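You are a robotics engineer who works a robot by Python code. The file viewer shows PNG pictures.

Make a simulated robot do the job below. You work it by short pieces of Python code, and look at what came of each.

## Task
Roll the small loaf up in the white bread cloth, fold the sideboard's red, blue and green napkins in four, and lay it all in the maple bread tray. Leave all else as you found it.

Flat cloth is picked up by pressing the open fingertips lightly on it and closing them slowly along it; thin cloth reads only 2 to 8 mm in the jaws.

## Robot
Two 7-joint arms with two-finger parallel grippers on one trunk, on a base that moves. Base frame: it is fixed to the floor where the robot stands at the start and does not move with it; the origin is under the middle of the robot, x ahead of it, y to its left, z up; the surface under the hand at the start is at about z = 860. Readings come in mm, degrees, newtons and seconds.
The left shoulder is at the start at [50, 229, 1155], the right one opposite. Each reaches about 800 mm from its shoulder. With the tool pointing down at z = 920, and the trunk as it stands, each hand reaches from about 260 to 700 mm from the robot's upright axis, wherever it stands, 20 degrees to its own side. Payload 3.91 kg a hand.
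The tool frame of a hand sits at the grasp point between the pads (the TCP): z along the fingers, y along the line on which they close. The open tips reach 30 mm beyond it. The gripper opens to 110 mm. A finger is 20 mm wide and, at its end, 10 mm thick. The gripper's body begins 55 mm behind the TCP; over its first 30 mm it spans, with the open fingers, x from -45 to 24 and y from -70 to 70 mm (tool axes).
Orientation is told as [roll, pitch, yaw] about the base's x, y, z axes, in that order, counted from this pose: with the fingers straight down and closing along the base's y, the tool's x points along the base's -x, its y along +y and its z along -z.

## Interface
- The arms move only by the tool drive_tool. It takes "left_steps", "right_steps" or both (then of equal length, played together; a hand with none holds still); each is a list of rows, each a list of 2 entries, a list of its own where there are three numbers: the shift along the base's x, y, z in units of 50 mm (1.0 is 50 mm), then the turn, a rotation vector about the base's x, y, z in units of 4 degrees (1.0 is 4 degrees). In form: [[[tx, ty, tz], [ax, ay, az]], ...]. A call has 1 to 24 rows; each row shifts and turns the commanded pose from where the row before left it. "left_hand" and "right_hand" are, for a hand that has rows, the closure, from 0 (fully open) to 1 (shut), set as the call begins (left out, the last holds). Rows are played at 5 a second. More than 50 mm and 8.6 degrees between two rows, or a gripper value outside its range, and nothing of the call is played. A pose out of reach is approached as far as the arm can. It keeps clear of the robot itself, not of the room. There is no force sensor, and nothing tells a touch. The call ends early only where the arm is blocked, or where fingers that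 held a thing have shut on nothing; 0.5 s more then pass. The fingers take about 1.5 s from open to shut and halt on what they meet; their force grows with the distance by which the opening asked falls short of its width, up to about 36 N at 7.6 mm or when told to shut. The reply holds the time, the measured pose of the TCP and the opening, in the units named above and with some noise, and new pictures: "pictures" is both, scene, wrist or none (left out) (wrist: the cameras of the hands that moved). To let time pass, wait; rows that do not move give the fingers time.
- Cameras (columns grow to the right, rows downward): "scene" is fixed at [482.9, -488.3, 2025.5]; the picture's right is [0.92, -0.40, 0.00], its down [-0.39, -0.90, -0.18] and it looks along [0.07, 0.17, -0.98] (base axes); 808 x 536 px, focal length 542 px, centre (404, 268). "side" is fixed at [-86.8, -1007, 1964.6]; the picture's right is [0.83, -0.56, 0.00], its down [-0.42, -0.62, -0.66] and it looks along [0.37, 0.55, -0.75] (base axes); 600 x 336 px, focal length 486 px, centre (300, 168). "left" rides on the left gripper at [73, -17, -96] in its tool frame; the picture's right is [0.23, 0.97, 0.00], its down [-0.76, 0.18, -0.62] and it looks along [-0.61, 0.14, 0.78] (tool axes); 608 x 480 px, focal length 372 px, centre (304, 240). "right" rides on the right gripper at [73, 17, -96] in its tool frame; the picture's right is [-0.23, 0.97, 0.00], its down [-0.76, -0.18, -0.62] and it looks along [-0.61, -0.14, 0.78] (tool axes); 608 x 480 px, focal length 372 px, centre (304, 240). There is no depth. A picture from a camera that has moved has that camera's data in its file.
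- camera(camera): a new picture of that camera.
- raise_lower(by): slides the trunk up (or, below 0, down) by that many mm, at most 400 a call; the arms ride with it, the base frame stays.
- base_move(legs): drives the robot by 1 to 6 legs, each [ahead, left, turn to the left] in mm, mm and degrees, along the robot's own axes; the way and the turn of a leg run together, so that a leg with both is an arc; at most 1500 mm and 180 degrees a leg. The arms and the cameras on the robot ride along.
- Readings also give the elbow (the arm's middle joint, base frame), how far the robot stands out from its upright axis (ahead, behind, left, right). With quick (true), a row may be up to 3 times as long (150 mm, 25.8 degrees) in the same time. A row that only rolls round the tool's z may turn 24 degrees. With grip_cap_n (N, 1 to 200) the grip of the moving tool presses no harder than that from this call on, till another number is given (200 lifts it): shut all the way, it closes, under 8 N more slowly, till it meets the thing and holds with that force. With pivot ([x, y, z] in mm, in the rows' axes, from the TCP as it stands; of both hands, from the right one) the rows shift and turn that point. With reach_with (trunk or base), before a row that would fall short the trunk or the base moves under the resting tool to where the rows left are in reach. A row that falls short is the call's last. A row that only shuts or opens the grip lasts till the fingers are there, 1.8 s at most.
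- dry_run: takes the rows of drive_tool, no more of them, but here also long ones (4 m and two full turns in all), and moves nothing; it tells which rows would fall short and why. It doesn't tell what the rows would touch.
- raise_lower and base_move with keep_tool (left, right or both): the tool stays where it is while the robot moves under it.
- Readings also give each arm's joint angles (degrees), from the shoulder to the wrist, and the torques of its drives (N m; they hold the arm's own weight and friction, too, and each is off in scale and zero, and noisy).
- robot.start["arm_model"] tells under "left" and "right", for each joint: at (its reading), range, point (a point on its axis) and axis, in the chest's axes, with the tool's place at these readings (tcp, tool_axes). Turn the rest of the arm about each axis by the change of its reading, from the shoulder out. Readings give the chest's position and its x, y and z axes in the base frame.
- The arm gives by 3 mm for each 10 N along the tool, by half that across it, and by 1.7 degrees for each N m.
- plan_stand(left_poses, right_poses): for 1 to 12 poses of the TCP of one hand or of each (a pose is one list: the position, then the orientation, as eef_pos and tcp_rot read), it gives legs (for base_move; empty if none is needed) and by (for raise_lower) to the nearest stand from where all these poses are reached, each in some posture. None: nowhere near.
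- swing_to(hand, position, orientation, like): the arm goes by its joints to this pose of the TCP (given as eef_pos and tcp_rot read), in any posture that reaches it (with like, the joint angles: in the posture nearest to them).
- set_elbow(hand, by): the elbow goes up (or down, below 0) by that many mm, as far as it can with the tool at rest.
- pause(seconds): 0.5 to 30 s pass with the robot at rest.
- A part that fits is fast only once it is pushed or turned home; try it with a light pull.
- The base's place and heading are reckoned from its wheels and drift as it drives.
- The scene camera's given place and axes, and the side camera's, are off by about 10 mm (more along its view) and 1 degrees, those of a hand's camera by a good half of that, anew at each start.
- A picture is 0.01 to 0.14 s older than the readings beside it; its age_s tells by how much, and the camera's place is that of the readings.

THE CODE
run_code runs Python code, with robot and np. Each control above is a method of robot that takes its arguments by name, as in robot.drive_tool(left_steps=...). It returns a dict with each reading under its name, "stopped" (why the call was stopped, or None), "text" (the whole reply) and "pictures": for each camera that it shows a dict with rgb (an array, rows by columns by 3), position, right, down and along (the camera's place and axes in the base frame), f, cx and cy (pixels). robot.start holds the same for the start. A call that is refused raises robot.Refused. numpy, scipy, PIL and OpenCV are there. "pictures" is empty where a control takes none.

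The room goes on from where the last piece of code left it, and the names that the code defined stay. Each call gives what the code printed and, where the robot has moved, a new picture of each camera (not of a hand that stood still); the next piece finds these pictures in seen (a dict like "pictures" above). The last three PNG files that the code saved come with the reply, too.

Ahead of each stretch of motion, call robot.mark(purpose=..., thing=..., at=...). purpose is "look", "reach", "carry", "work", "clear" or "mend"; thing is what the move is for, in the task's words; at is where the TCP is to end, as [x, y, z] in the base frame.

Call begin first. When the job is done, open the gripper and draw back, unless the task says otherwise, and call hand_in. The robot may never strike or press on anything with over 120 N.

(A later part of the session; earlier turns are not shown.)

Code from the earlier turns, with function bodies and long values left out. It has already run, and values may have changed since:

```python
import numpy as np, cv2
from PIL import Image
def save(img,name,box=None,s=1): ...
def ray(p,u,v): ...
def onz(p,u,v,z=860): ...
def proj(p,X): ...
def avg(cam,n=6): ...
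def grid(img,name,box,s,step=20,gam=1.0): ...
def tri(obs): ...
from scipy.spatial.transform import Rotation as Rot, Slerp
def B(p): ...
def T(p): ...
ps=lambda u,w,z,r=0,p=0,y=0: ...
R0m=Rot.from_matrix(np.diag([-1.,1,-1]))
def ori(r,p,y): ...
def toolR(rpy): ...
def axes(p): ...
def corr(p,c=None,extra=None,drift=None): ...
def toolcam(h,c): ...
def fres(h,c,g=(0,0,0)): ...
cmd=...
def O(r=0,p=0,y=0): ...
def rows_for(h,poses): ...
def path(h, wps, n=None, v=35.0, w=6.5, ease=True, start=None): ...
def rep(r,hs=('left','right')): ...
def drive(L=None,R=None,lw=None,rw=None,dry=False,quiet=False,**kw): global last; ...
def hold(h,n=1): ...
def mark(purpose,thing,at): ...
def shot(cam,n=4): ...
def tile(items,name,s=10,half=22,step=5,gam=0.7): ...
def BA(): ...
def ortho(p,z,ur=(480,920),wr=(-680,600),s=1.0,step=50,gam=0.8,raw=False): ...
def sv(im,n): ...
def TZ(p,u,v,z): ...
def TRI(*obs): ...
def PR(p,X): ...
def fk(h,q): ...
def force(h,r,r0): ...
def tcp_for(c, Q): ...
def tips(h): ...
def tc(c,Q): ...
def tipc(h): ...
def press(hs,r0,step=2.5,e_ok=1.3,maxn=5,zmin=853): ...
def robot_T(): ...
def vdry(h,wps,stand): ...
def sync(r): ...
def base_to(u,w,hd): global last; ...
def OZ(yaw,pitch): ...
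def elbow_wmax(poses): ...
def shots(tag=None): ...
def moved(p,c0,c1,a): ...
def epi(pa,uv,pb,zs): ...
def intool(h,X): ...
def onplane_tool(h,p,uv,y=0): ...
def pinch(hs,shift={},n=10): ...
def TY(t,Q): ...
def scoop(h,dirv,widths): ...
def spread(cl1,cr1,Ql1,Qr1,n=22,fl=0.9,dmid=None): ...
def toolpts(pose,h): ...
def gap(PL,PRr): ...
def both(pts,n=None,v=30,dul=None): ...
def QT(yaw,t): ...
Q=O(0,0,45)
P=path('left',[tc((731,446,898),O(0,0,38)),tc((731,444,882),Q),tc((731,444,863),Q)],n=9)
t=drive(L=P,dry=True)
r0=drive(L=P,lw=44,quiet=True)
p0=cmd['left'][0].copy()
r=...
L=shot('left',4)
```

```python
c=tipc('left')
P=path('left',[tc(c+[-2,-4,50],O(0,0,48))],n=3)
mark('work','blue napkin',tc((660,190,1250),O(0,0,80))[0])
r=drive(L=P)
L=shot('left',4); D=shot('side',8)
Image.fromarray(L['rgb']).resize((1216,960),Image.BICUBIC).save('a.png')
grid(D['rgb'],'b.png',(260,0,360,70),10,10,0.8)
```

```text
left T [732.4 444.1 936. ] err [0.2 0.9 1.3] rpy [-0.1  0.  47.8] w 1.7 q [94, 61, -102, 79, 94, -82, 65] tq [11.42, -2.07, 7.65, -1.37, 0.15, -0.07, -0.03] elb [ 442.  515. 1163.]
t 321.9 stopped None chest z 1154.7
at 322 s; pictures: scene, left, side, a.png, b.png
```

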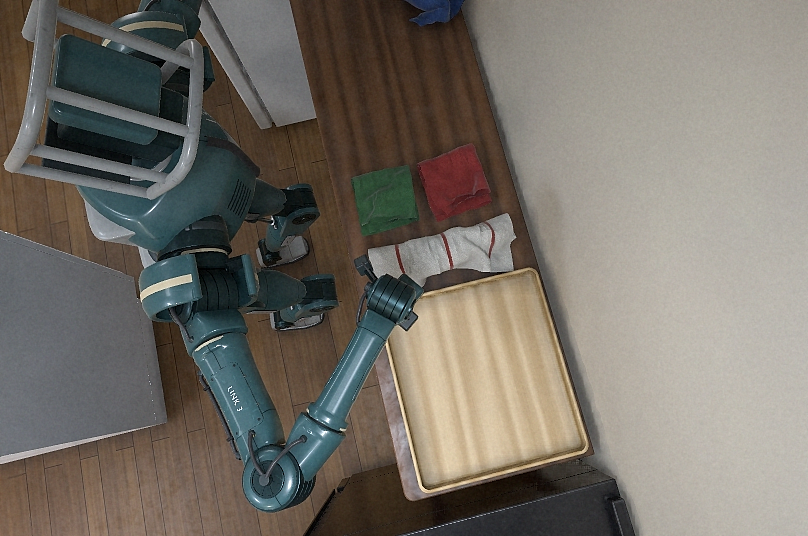

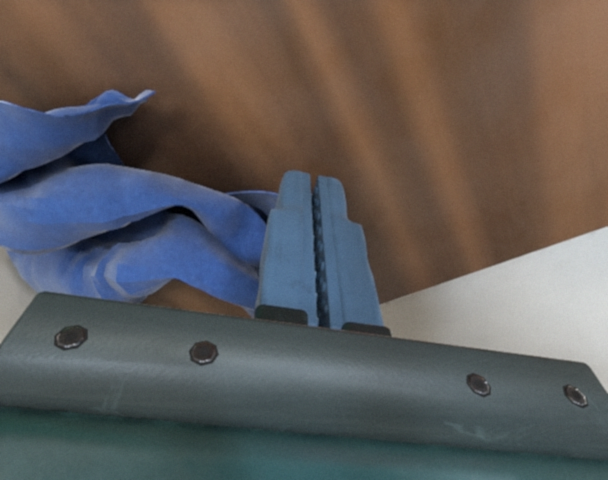

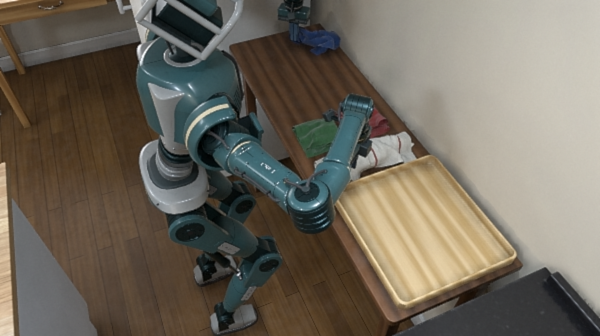

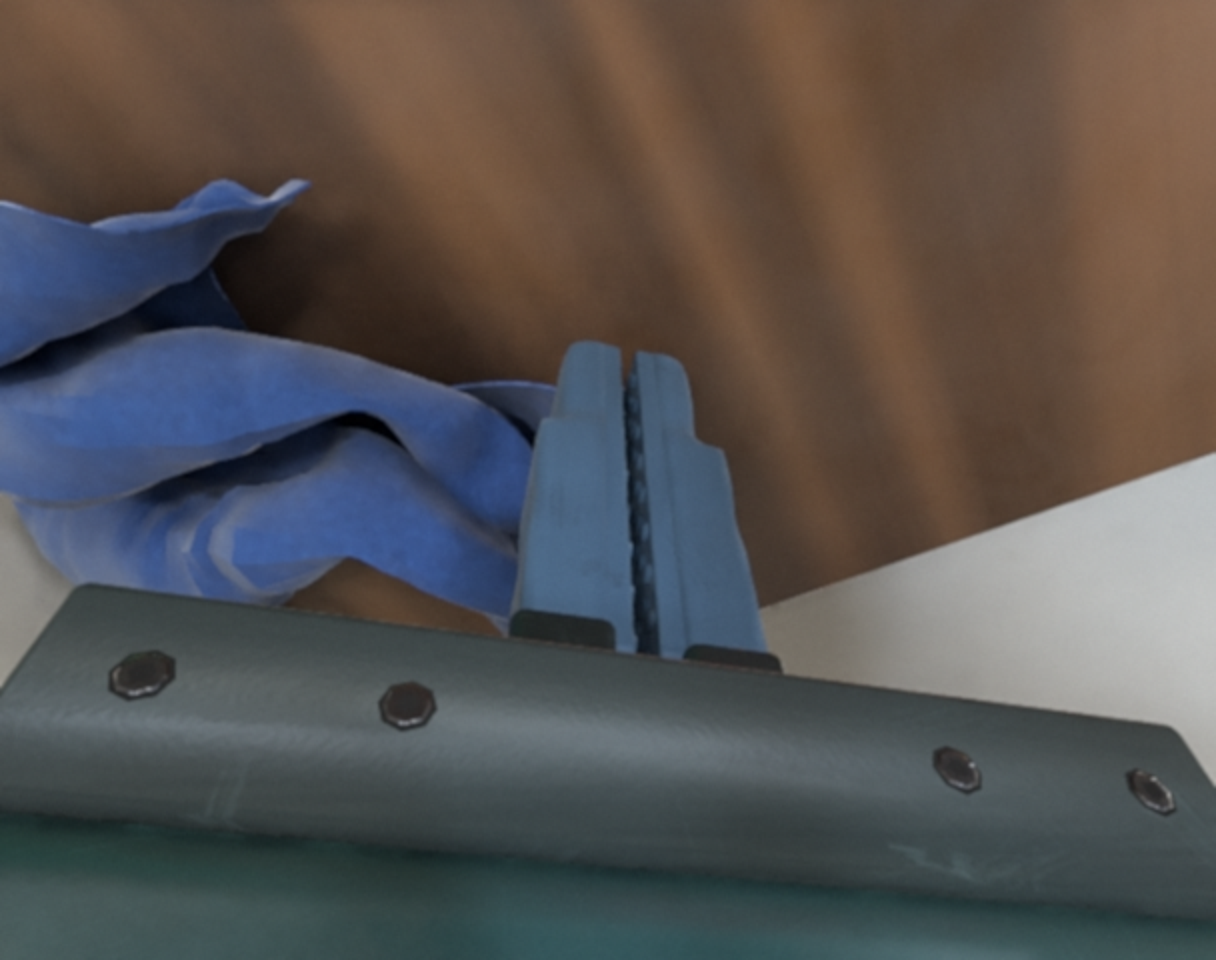

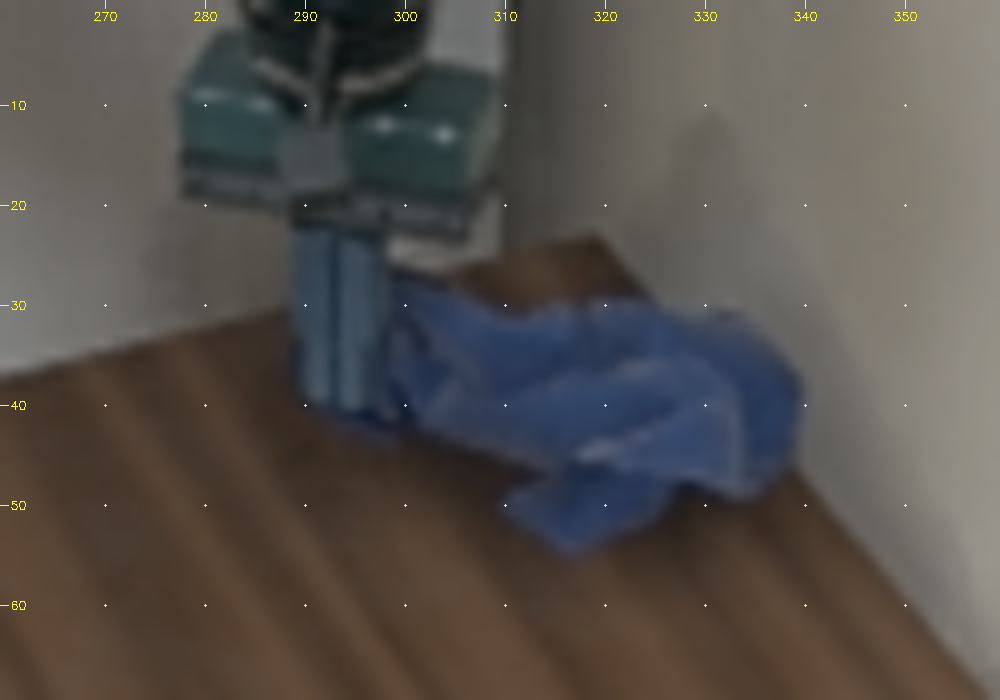

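```python
mark('mend','blue napkin',cmd['left'][0]+[6,6,0])
r=drive(L=path('left',[tc((738,450,908),O(0,0,30))],n=4),lw=60,grip_cap_n=200)
L=shot('left',8); D=shot('side',8)
Image.fromarray(L['rgb']).resize((1216,960),Image.BICUBIC).save('a.png')
sv(ortho(L,863,(680,900),(350,580),4.2,20,0.8),'b.png')
grid(D['rgb'],'c.png',(260,0,360,70),10,10,0.8)
```

```text
left T [738.  450.8 938.6] err [0.  0.8 0.6] rpy [ 0.   0.  30.1] w 59.8 q [94, 60, -100, 76, 94, -84, 46] tq [11.3, -2.28, 7.55, -1.09, 0.19, -0.02, 0.01] elb [ 446.  513. 1162.]
t 323.1 stopped None chest z 1154.7
at 323 s; pictures: scene, left, side, a.png, b.png, c.png
```

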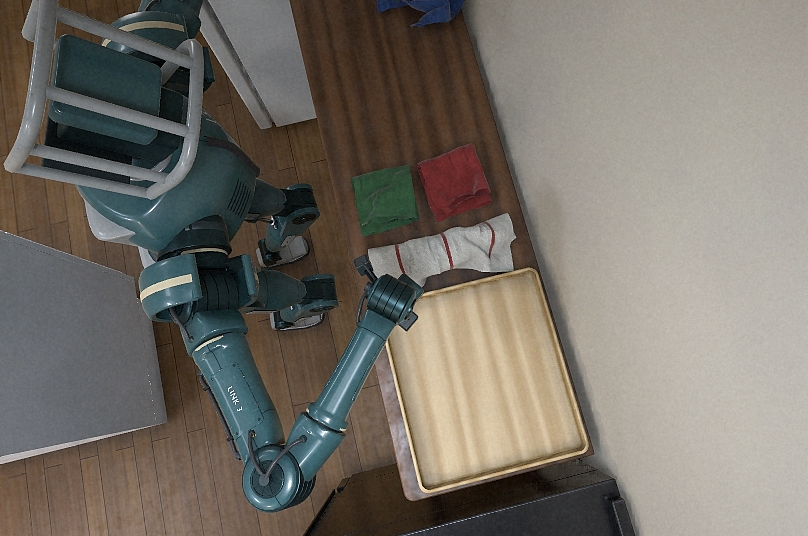

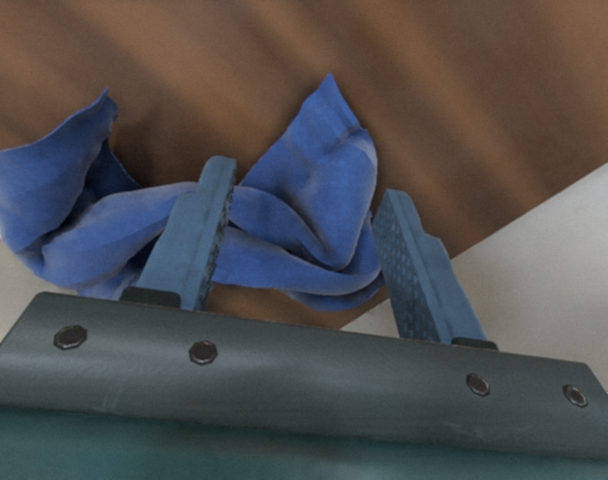

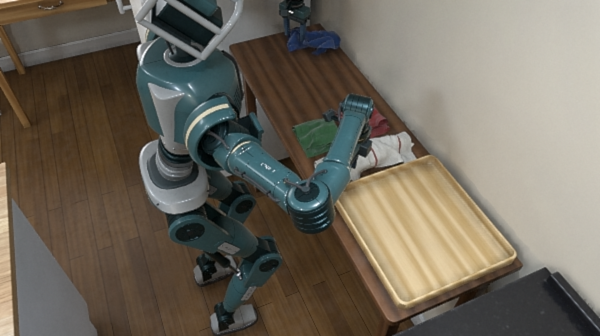

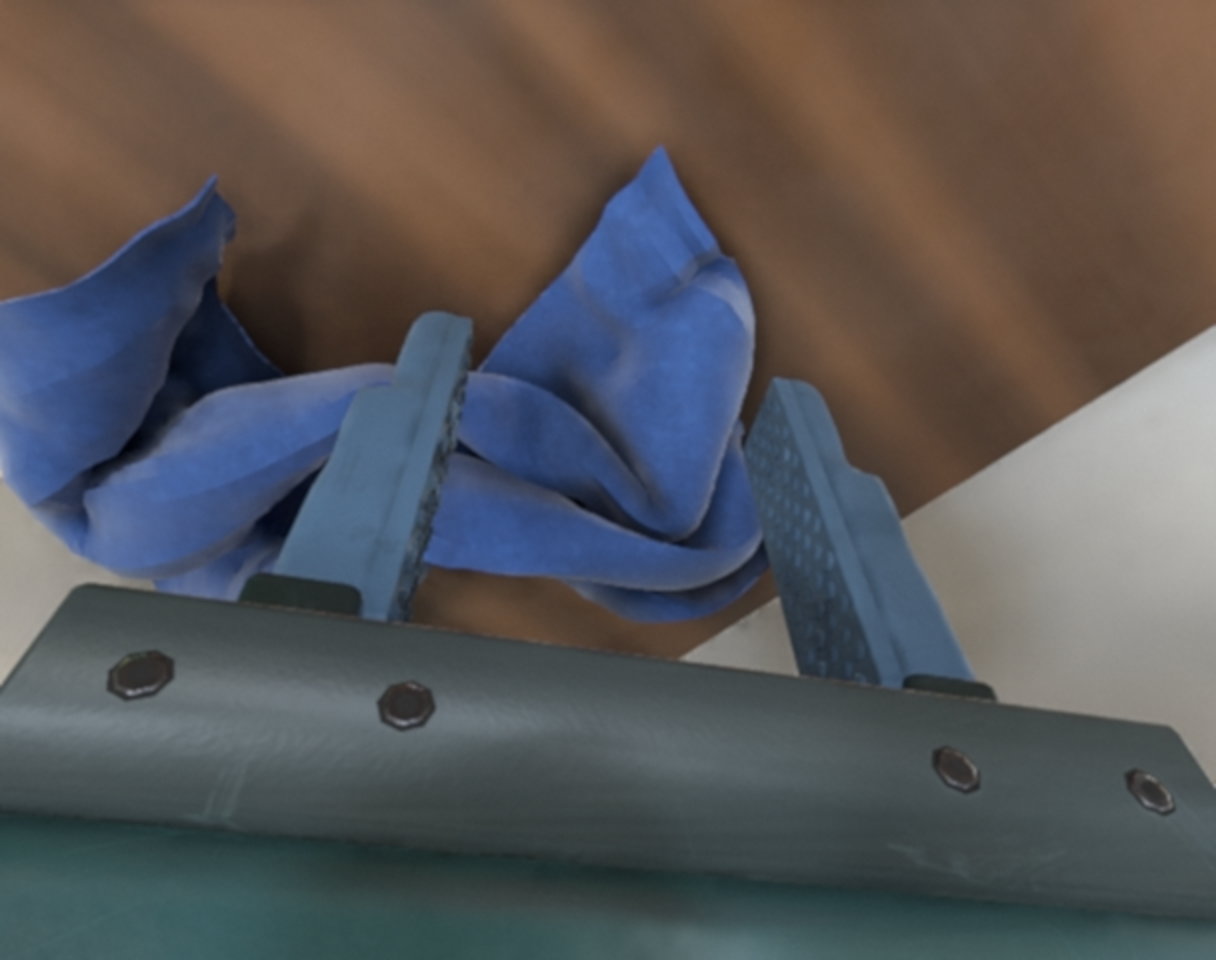

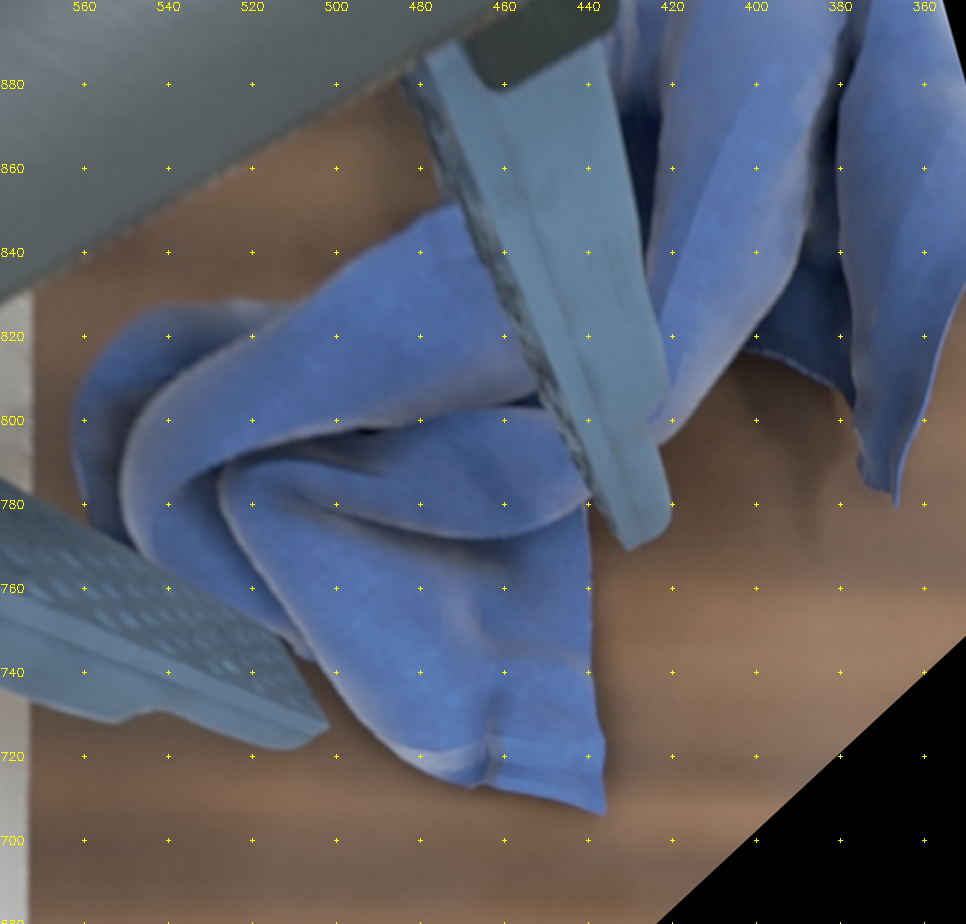

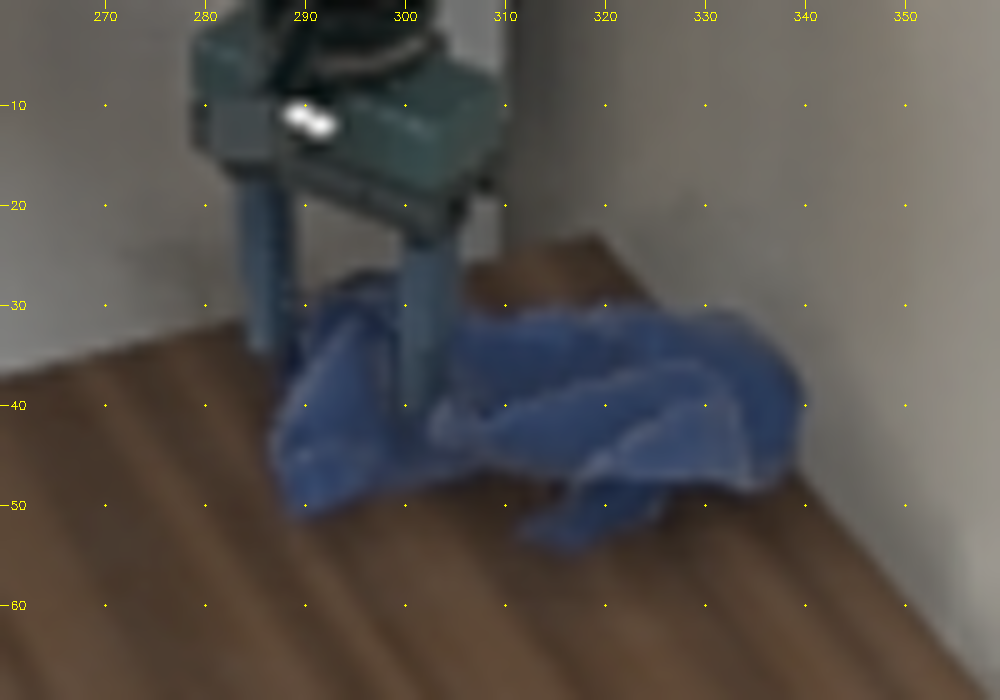

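```python
Q=O(0,0,41)
P=path('left',[tc((722,449,890),O(0,0,39)),tc((721.5,448.5,860),Q)],n=5)
mark('mend','blue napkin',P[-1][0])
r0=drive(L=P,lw=40,quiet=True)
r=press(['left'],r0,step=2.5,e_ok=1.6,maxn=3)
La=shot('left',2)
p0=cmd['left'][0].copy()
for i,w in enumerate([27,14,0]):
    r=drive(L=path('left',[(p0+[0.4*i,0.4*i,-0.8],None)],n=1),lw=w,grip_cap_n=200,quiet=True)
if r['left_gripper_width']>4: r=drive(L=hold('left',2),quiet=True)
rep(r,['left'])
L=shot('left',4); Image.fromarray(np.hstack([La['rgb'][60:330,150:480],L['rgb'][60:330,150:480]])).resize((1320,540),Image.BICUBIC).save('a.png')
```

```text
left tip z 857.5 F [-1.8  0.3  2.1] err [0.3 0.5 1.1]
left tip z 855.0 F [-1.   0.3  3. ] err [0.3 0.5 2.2]
left T [722.8 449.6 887.3] err [0.5 0.3 3.1] rpy [ 0.1 -0.1 40.8] w 2.4 q [89, 62, -104, 79, 92, -76, 58] tq [9.32, -1.41, 6.31, -0.9, 0.18, 0.04, 0.02] elb [ 439.  517. 1149.]
t 332.4 stopped None chest z 1155.2
at 332 s; pictures: scene, left, side, a.png
```

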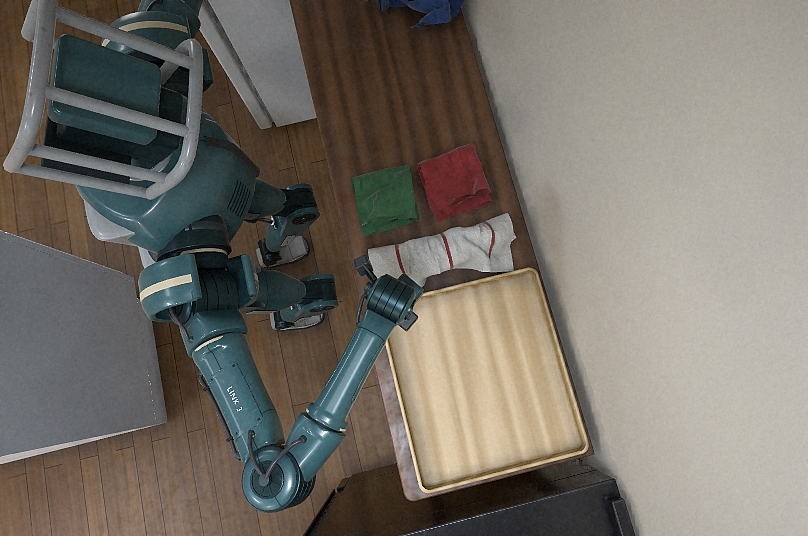

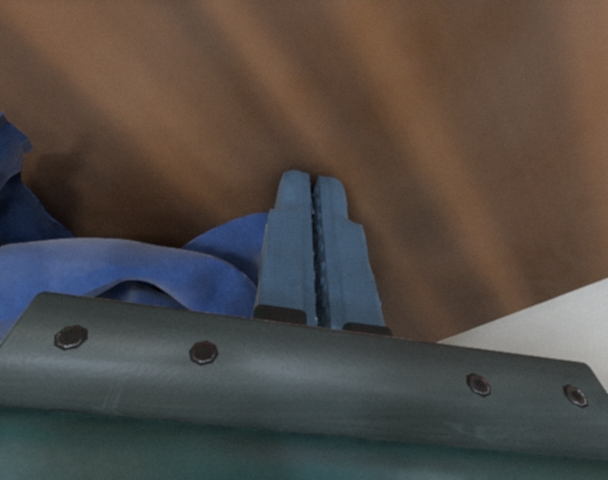

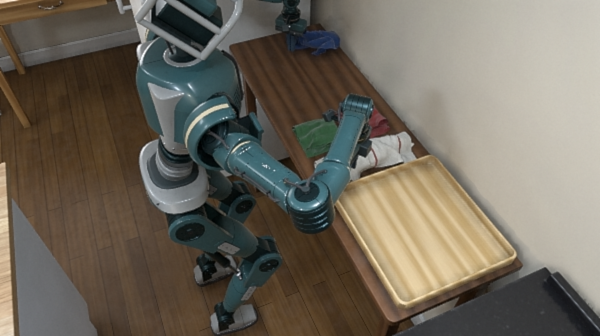

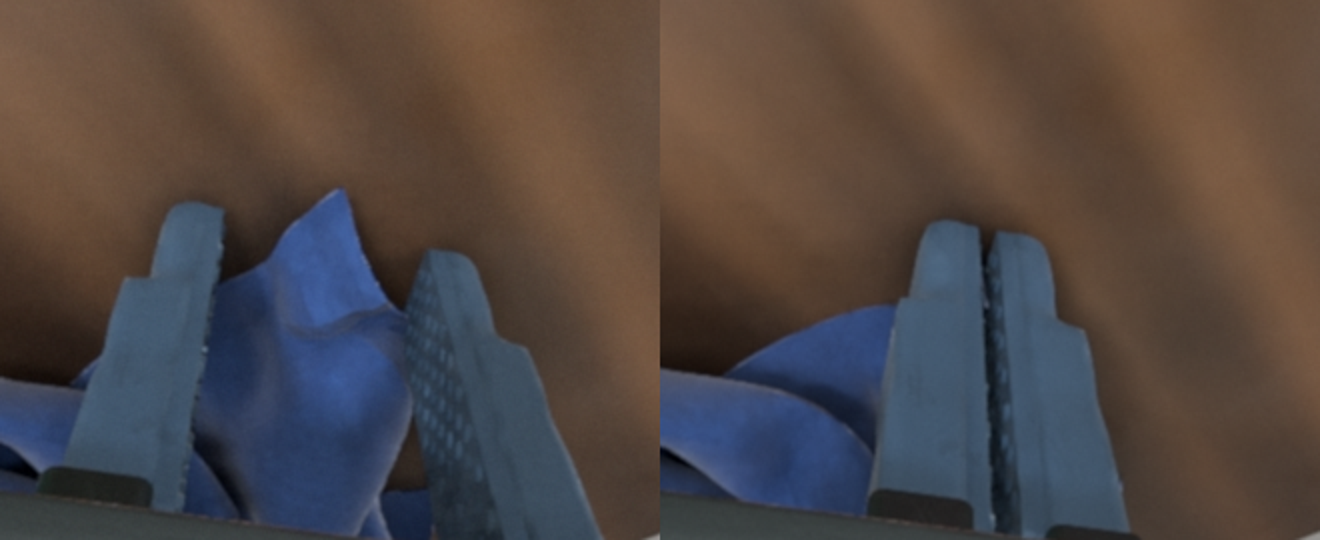

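```python
c=tipc('left')
P=path('left',[tc(c+[2,-2,50],O(0,0,44)),tc((735,430,1010),O(0,0,52))],n=7)
mark('work','blue napkin',tc((660,190,1250),O(0,0,80))[0])
r=drive(L=P)
L=shot('left',2); D=shot('side',4)
Image.fromarray(L['rgb']).save('a.png')
grid(D['rgb'],'b.png',(260,0,360,70),10,10,0.8)
```

```text
left T [ 735.3  430.5 1041. ] err [0.3 0.5 1. ] rpy [ 0.1  0.  52. ] w 2.4 q [105, 59, -98, 78, 96, -96, 71] tq [11.53, -2.92, 7.54, -0.94, 0.09, -0.04, 0.01] elb [ 447.  509. 1197.]
t 334.7 stopped None chest z 1154.8
at 335 s; pictures: scene, left, side, a.png, b.png
```

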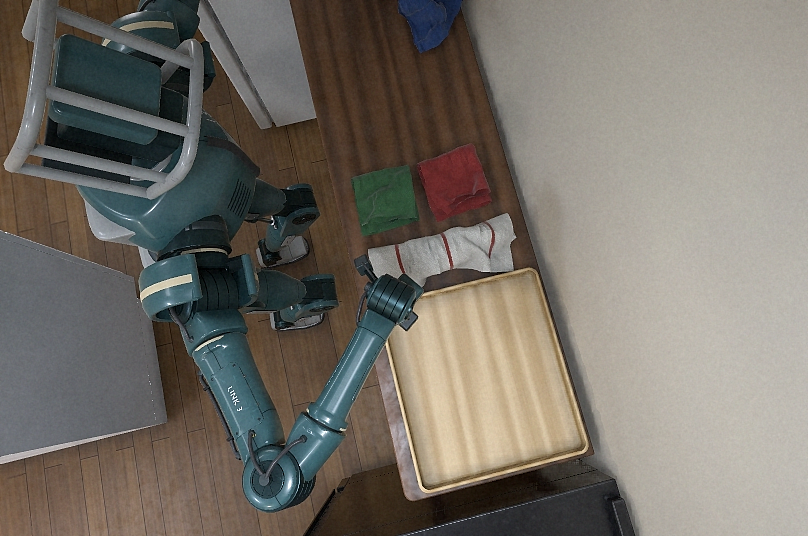

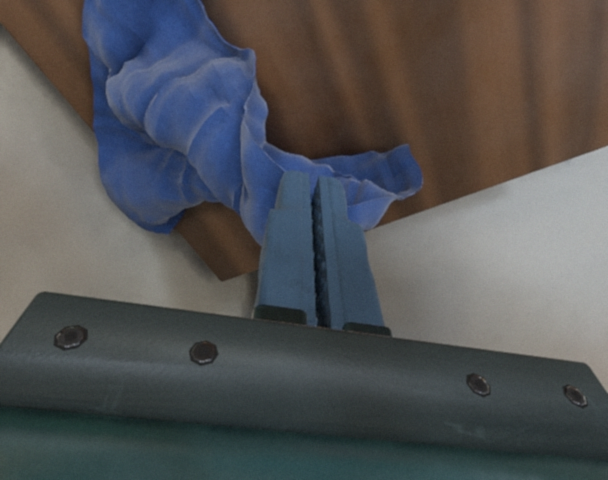

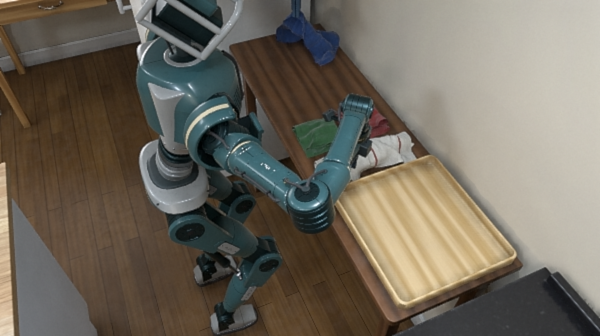

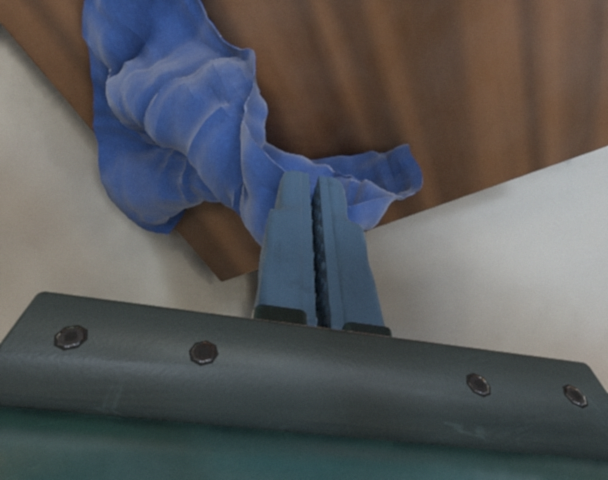

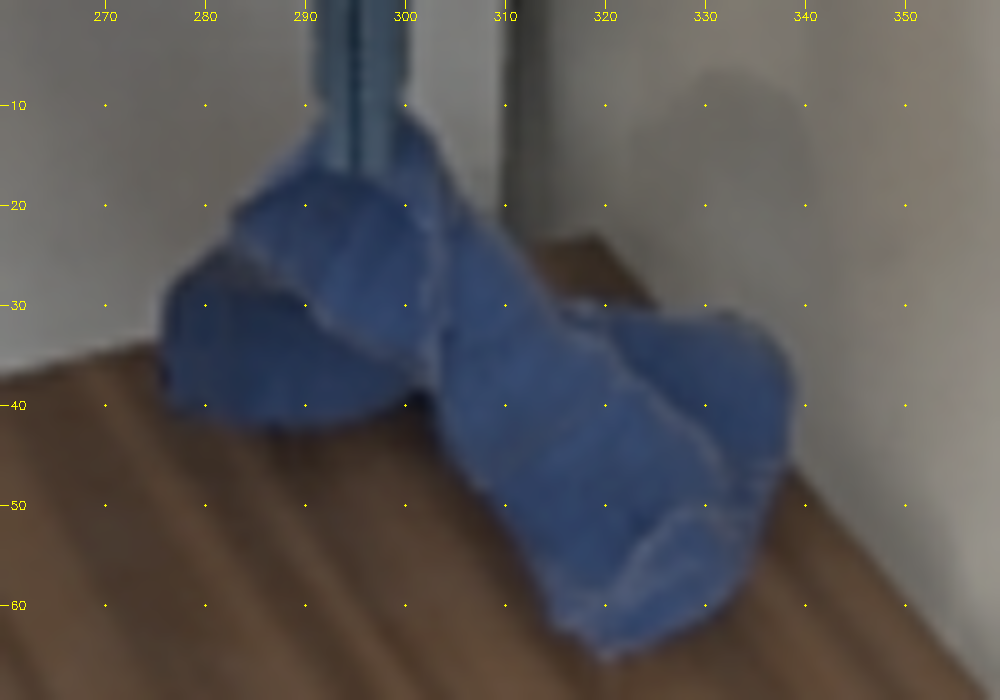

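```python
PL=path('left',[tc((735,385,1140),O(0,0,58)),tc((705,290,1235),O(0,0,66)),tc((665,165,1260),O(0,0,72))],n=16)
PRr=path('right',[((610,-170,1075),OZ(-74,40)),((655,-40,1090),OZ(-90,82))],n=16)
print(drive(L=PL,R=PRr,dry=True), elbow_wmax(PL))
r=drive(L=PL,R=PRr,rw=30)
robot.pause(seconds=2.0)
L,R_,S,D=shots()
grid(R_['rgb'],'a.png',(200,0,500,260),3.6,20,0.7)
grid(S['rgb'],'b.png',(320,0,480,160),6,20,0.7)
grid(L['rgb'],'c.png',(160,0,460,300),3.4,20,0.7)
```

```text
every row is in reach 507
left T [ 664.2  166.2 1291. ] err [-0.8  1.2  1. ] rpy [-0.3  0.  72. ] w 2.4 q [141, 24, -108, 72, 132, -108, 120] tq [10.54, -1.46, 5.71, -4.0, 0.07, 0.02, -0.04] elb [ 464.  363. 1373.]
right T [ 655.9  -40.1 1090. ] err [ 0.9 -0.1  0. ] rpy [ -0.2  81.9 -90.3] w 29.8 q [92, 57, -100, 110, -5, 37, -92] tq [10.11, 0.42, 6.1, 1.09, 0.54, 0.11, 0.22] elb [ 460. -453. 1157.]
t 338.5 stopped None chest z 1152.0
at 341 s; pictures: scene, right, left, side, a.png, b.png, c.png
```

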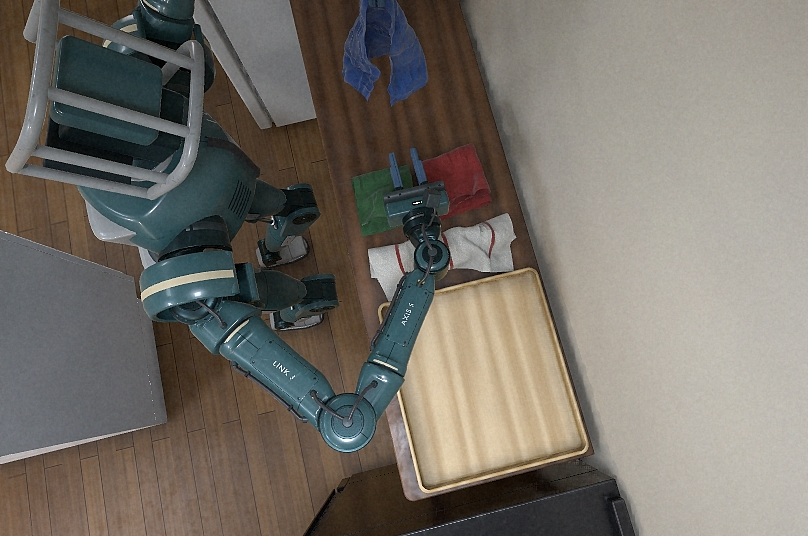

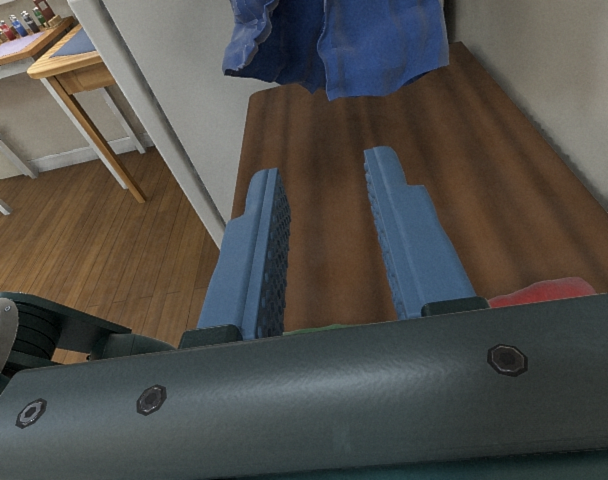

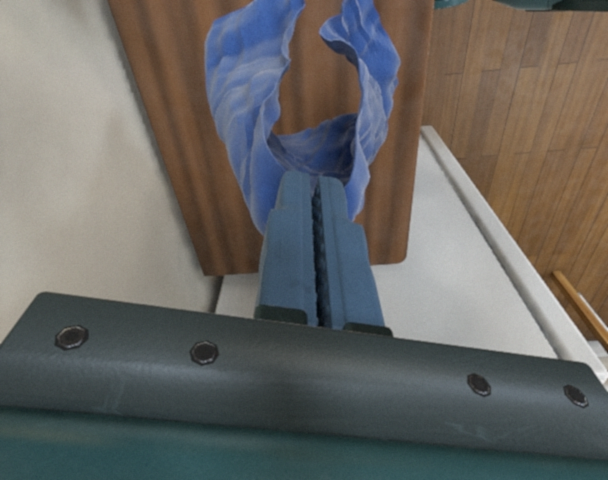

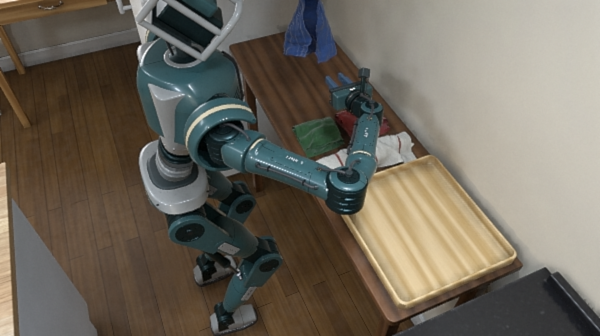

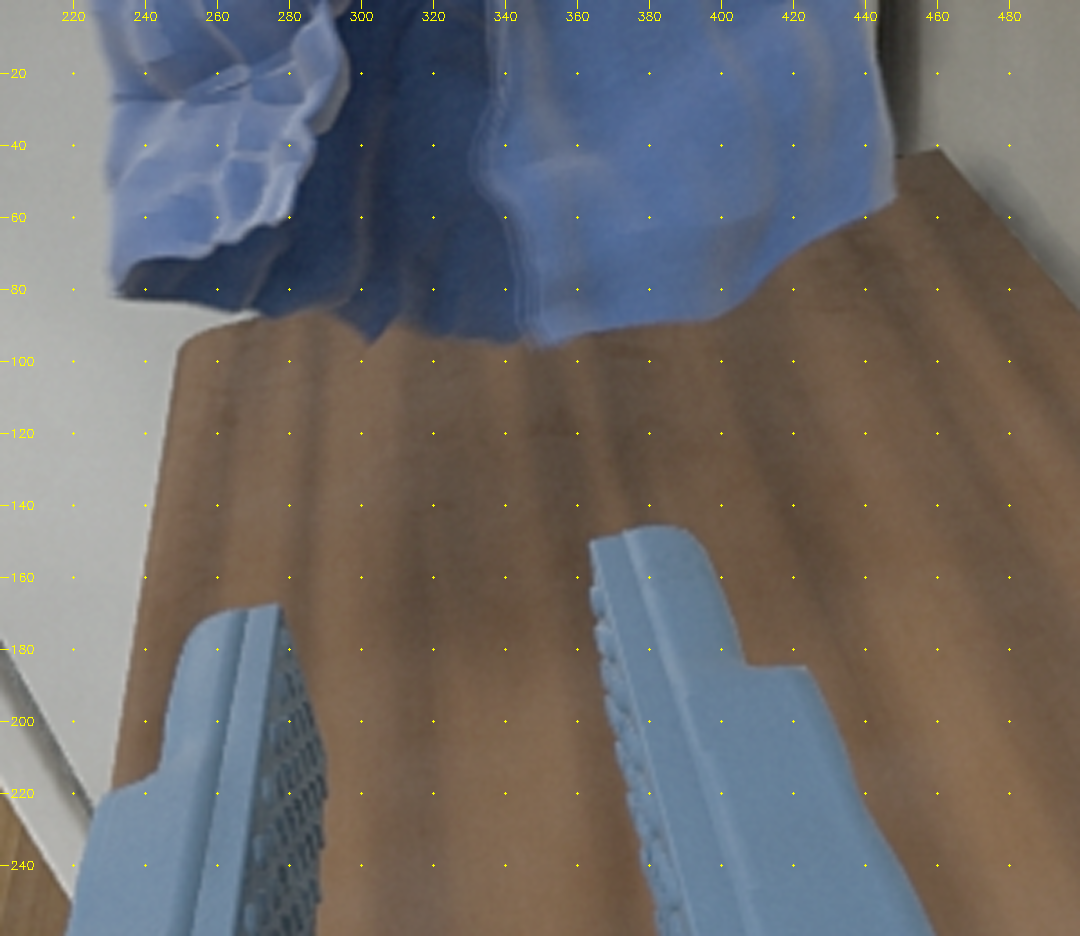

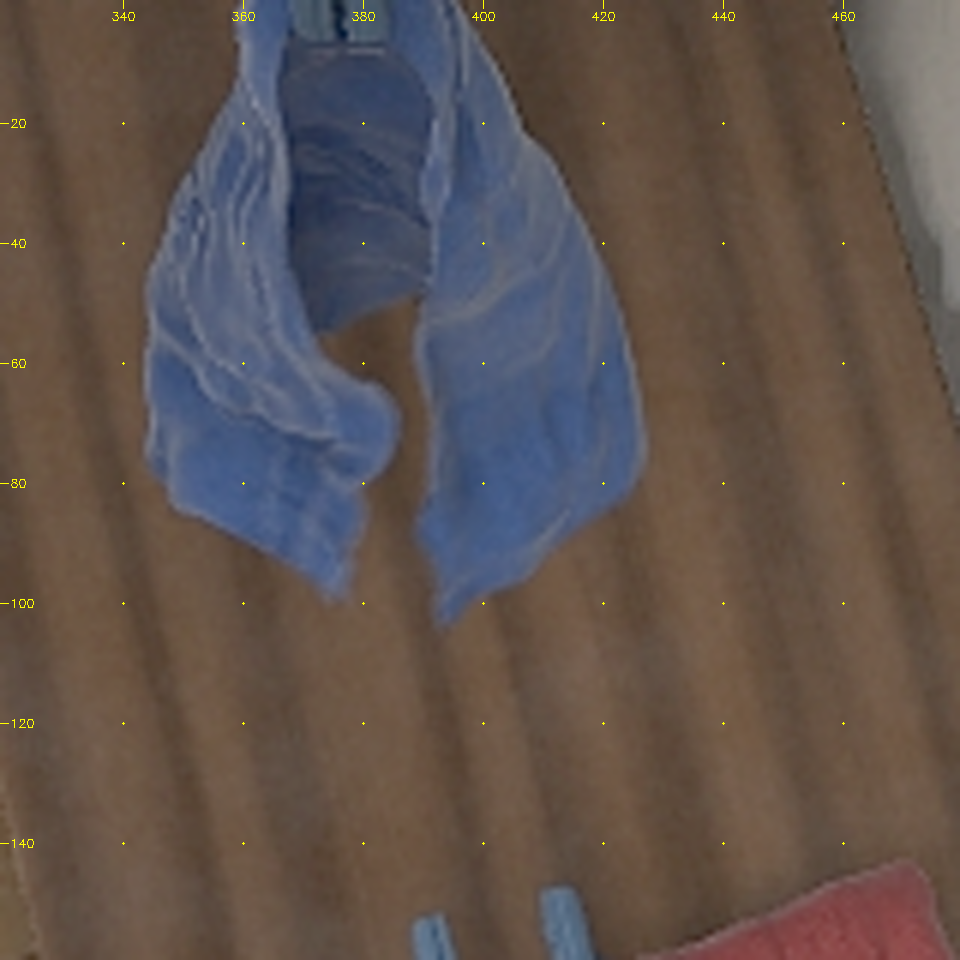

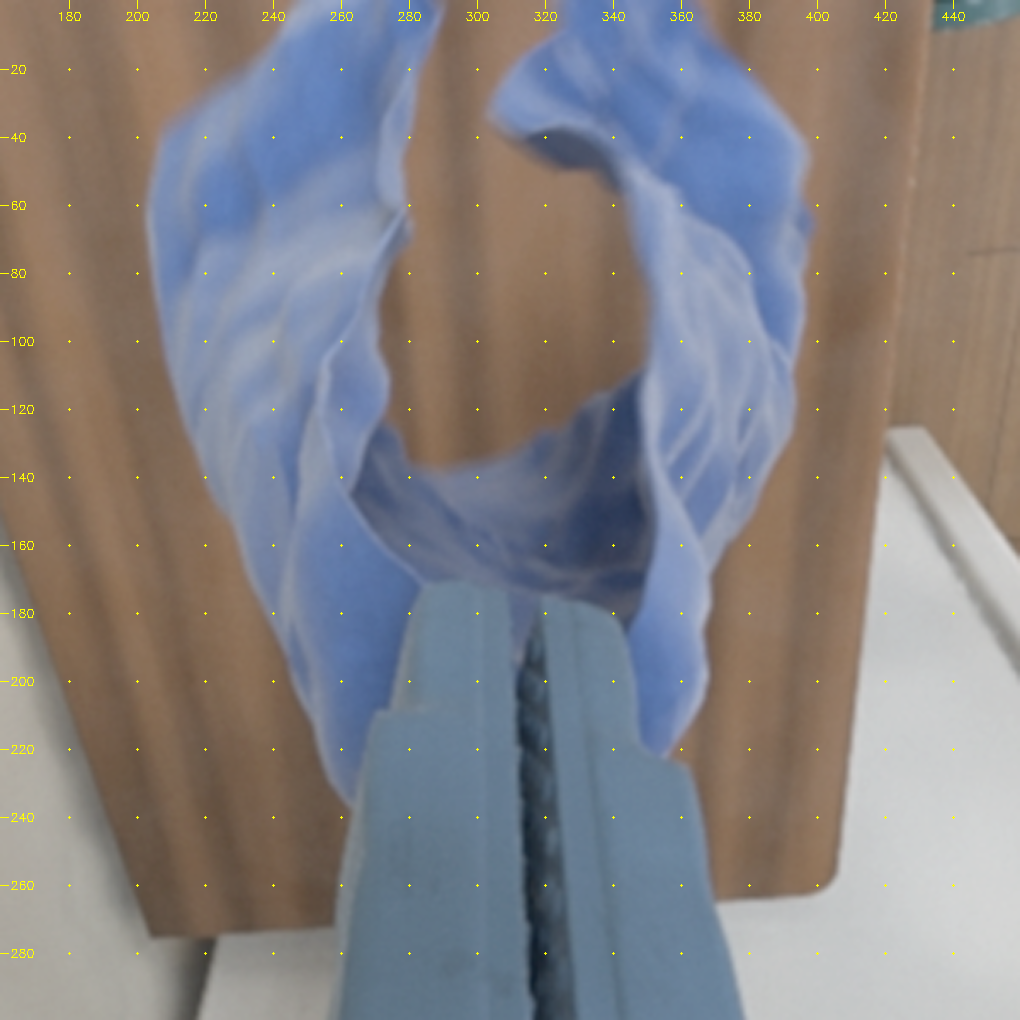

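```python
robot.pause(seconds=2.0)
L,R_,S,D=shots()
grid(R_['rgb'],'a.png',(300,0,470,120),7,10,0.7)
grid(S['rgb'],'b.png',(360,30,440,115),11,10,0.7)
grid(D['rgb'],'c.png',(275,0,350,75),12,10,0.7)
print([ (lambda p: np.where((p['rgb'][80,:,2].astype(int)-p['rgb'][80,:,0]>45))[0][[0,-1]].tolist())(shot('right',1)) for i in range(4)])
```

```text
[[344, 408], [344, 408], [344, 408], [343, 408]]
at 347 s; pictures: scene, side, a.png, b.png, c.png
```

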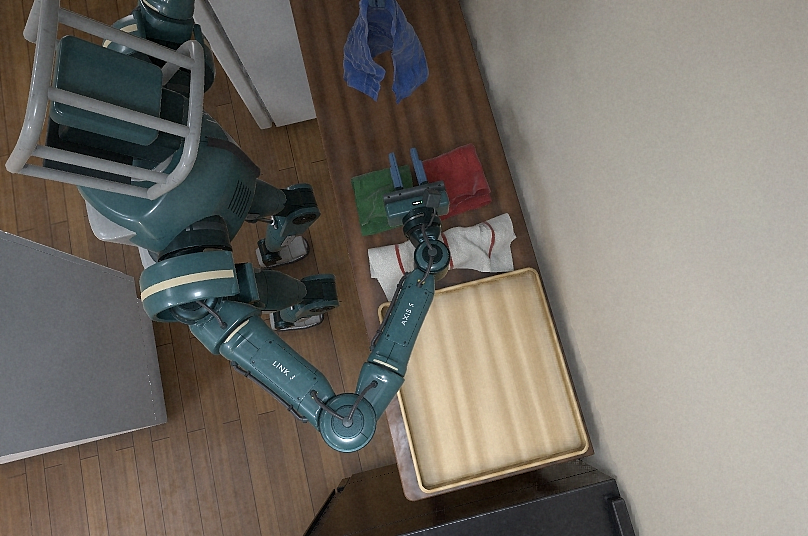

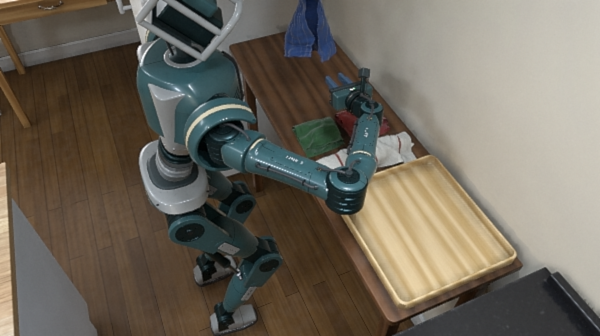

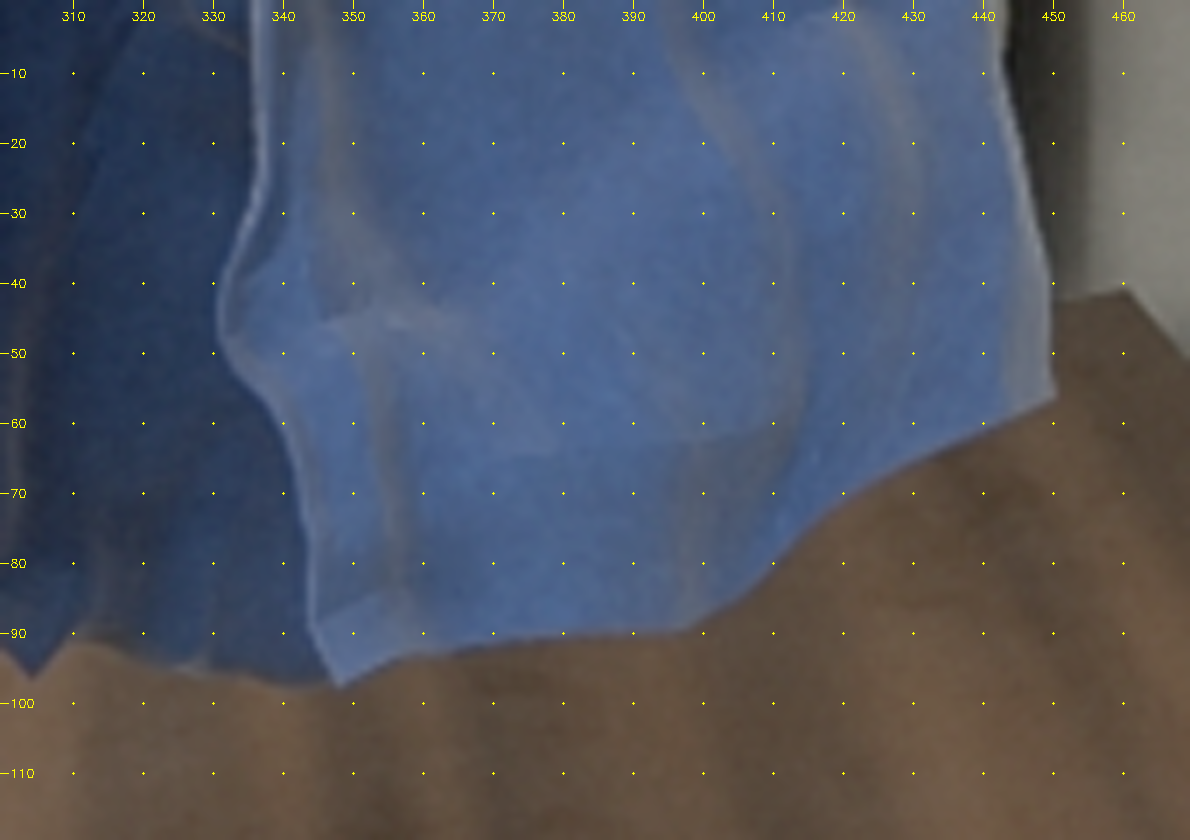

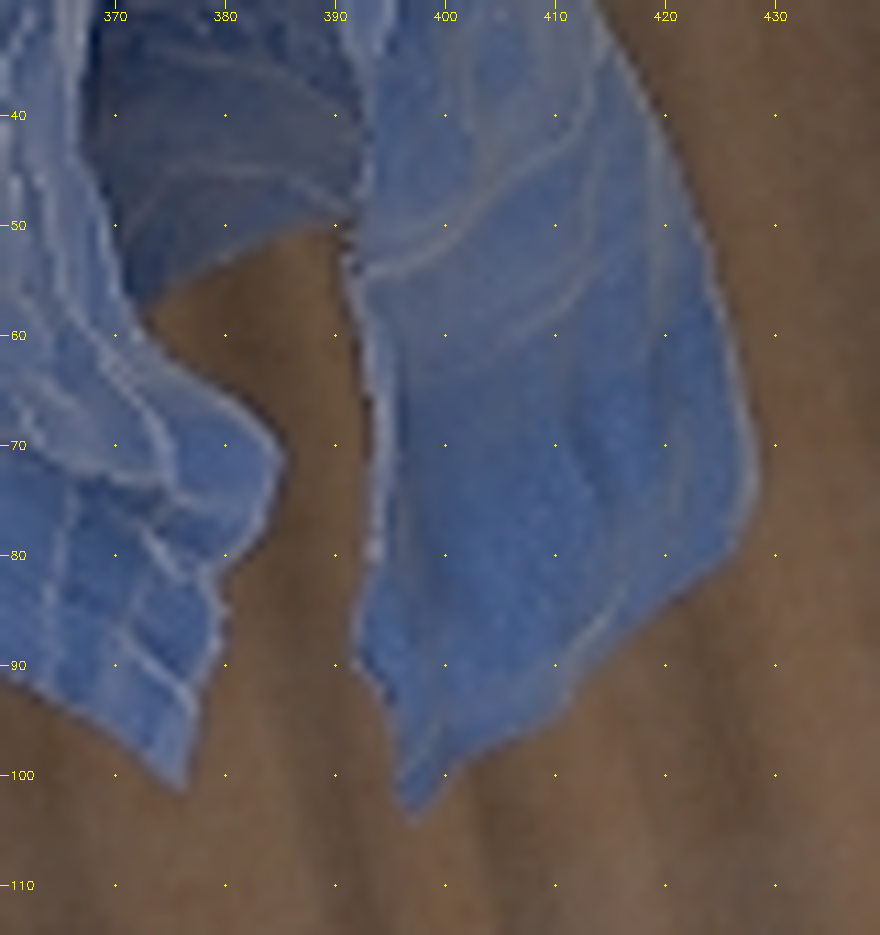

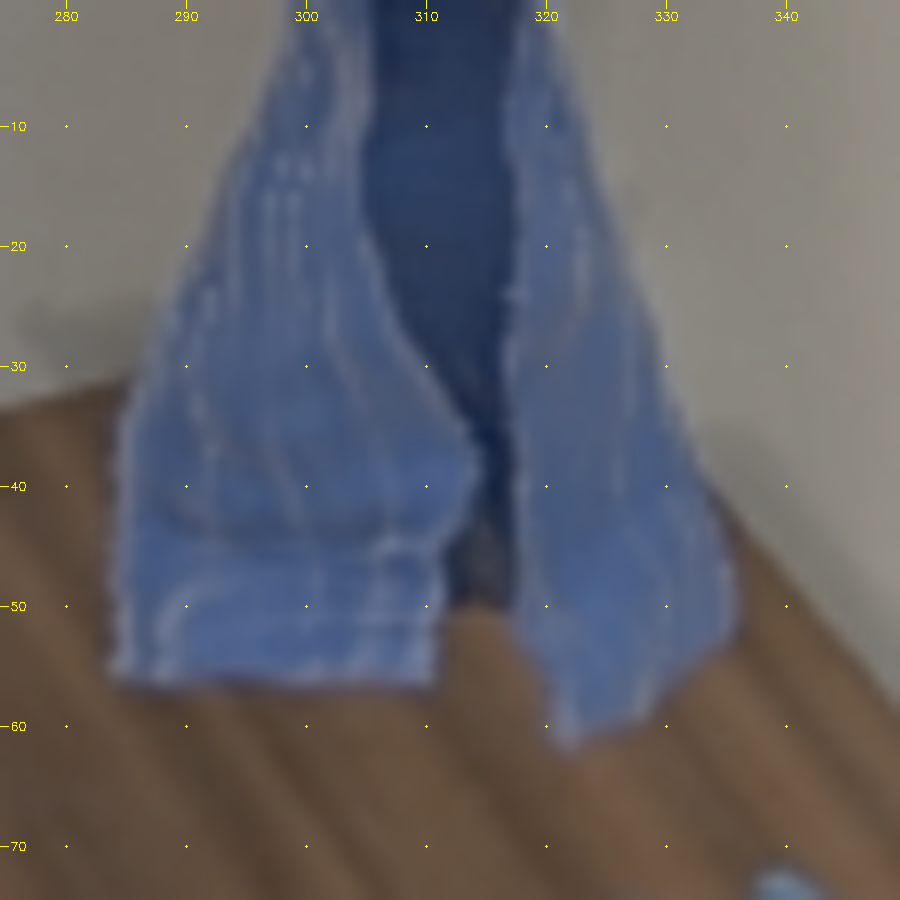

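```python
Bc=TRI((R_,(348,97.5)),(S,(397,104.5)),(D,(321.5,62.5))); print('B',Bc, np.linalg.norm(Bc[0]-tipc('left')))
print('up1',TRI((R_,(344,89)),(S,(395.5,101))))
print('kink',TRI((R_,(331,46)),(S,(391.5,88.5)),(D,(317,51))))
print('bot1',TRI((R_,(357,93.5)),(S,(401,99.5))))
print('bot2',TRI((R_,(399,89.5)),(S,(410.5,95)),(D,(328.5,60))))
print('bot3',TRI((R_,(450,56)),(S,(426.5,80)),(D,(335.5,53))))
Dc=TRI((R_,(277,60)),(S,(376,101.5)),(D,(310.5,56.5))); print('D',Dc, np.linalg.norm(Dc[0]-tipc('left')))
```

```text
B (array([ 672.2,   96.6, 1056.8]), [array([0.2, 4.8]), array([-0.2,  0.5]), array([ 0.1, -1.2])]) 214.524217747088
up1 (array([ 671.1,  101.9, 1063.1]), [array([ 0.1, -0. ]), array([-0.,  0.])])
kink (array([ 667.2,  119. , 1082.3]), [array([-0.5,  1.5]), array([-0.3, -0.1]), array([ 0.3, -0.2])])
bot1 (array([ 680.8,  105.5, 1056.8]), [array([ 3.3, -1.1]), array([-1. ,  0.3])])
bot2 (array([ 705.3,  115. , 1045. ]), [array([-1.4,  5.1]), array([0.5, 0.6]), array([-0.1, -1.3])])
bot3 (array([ 742.2,  136.4, 1048.5]), [array([-3.5,  6.8]), array([0.2, 0.7]), array([ 0.4, -1.7])])
D (array([ 634.2,   96.6, 1088.4]), [array([-2.9,  5.2]), array([ 0.7, -0.1]), array([ 0.1, -0.8])]) 187.27989747968138
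at 347 s; pictures: none, as the robot has not moved
```

```python
def QA(phi,down,roll):
    ph,d,ro=np.radians([phi,down,roll])
    z=np.array([np.cos(d)*np.cos(ph),np.cos(d)*np.sin(ph),-np.sin(d)]); lf=np.array([-np.sin(ph),np.cos(ph),0]); x0=np.cross(z,lf)
    if x0[2]<0: x0=-x0
    x=np.cos(ro)*x0+np.sin(ro)*lf; y=np.cross(z,x)
    return Rot.from_matrix(np.c_[x,y,z])*R0m.inv()
print(np.degrees((QA(90,8,0)*OZ(-90,82).inv()).magnitude()))
Qr=QA(48,12,22); M=Qr*R0m
Bp=np.array([672,99,1056.]); g=Bp+[8.3,13.3,5.3]
tcpF=g-M.apply([0,0,17]); tcpP=tcpF-M.apply([0,0,46])
print('B',M.inv().apply(Bp-tcpF).round(),'D pre',M.inv().apply(Dc[0]-tcpP).round(),'D fin',M.inv().apply(Dc[0]-tcpF).round(),'kink',M.inv().apply(np.array([667,119,1082])-tcpF).round(),'bot2',M.inv().apply(np.array([705,115,1045])-tcpF).round())
P=path('right',[(tcpP-M.apply([0,0,45])+[15,-10,0],QA(58,11,16)),(tcpP,Qr)],v=30)
t=drive(R=P+[(tcpF,Qr)],dry=True); print(len(P),t)
if t.startswith('every'):
    mark('reach','blue napkin',tcpF)
    r=drive(R=P,rw=30,grip_cap_n=200)
    R_=shot('right',2); S=shot('scene',4)
    grid(R_['rgb'],'a.png',(180,0,480,330),3.2,20,0.7)
    grid(S['rgb'],'b.png',(330,30,440,160),8,10,0.7)
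    print(PR(R_,Bp))
```

```text
8.995967132789892e-15
B [-9. -1.  3.] D pre [ 25. -15.  16.] D fin [ 25. -15. -30.] kink [23. -6.  9.] bot2 [-17.  11.  39.]
9 every row is in reach
right T [ 639.9   65.9 1074.2] err [ 0.8 -0.6 -0.2] rpy [ 61.1  65.2 -68.8] w 29.8 q [107, 31, -116, 134, -4, -50, -93] tq [9.38, -0.21, 5.36, 0.34, -0.56, -0.29, 0.18] elb [ 539. -350. 1226.]
t 348.8 stopped None chest z 1152.0
[325.11144967 173.79441196]
at 349 s; pictures: scene, right, side, a.png, b.png
```

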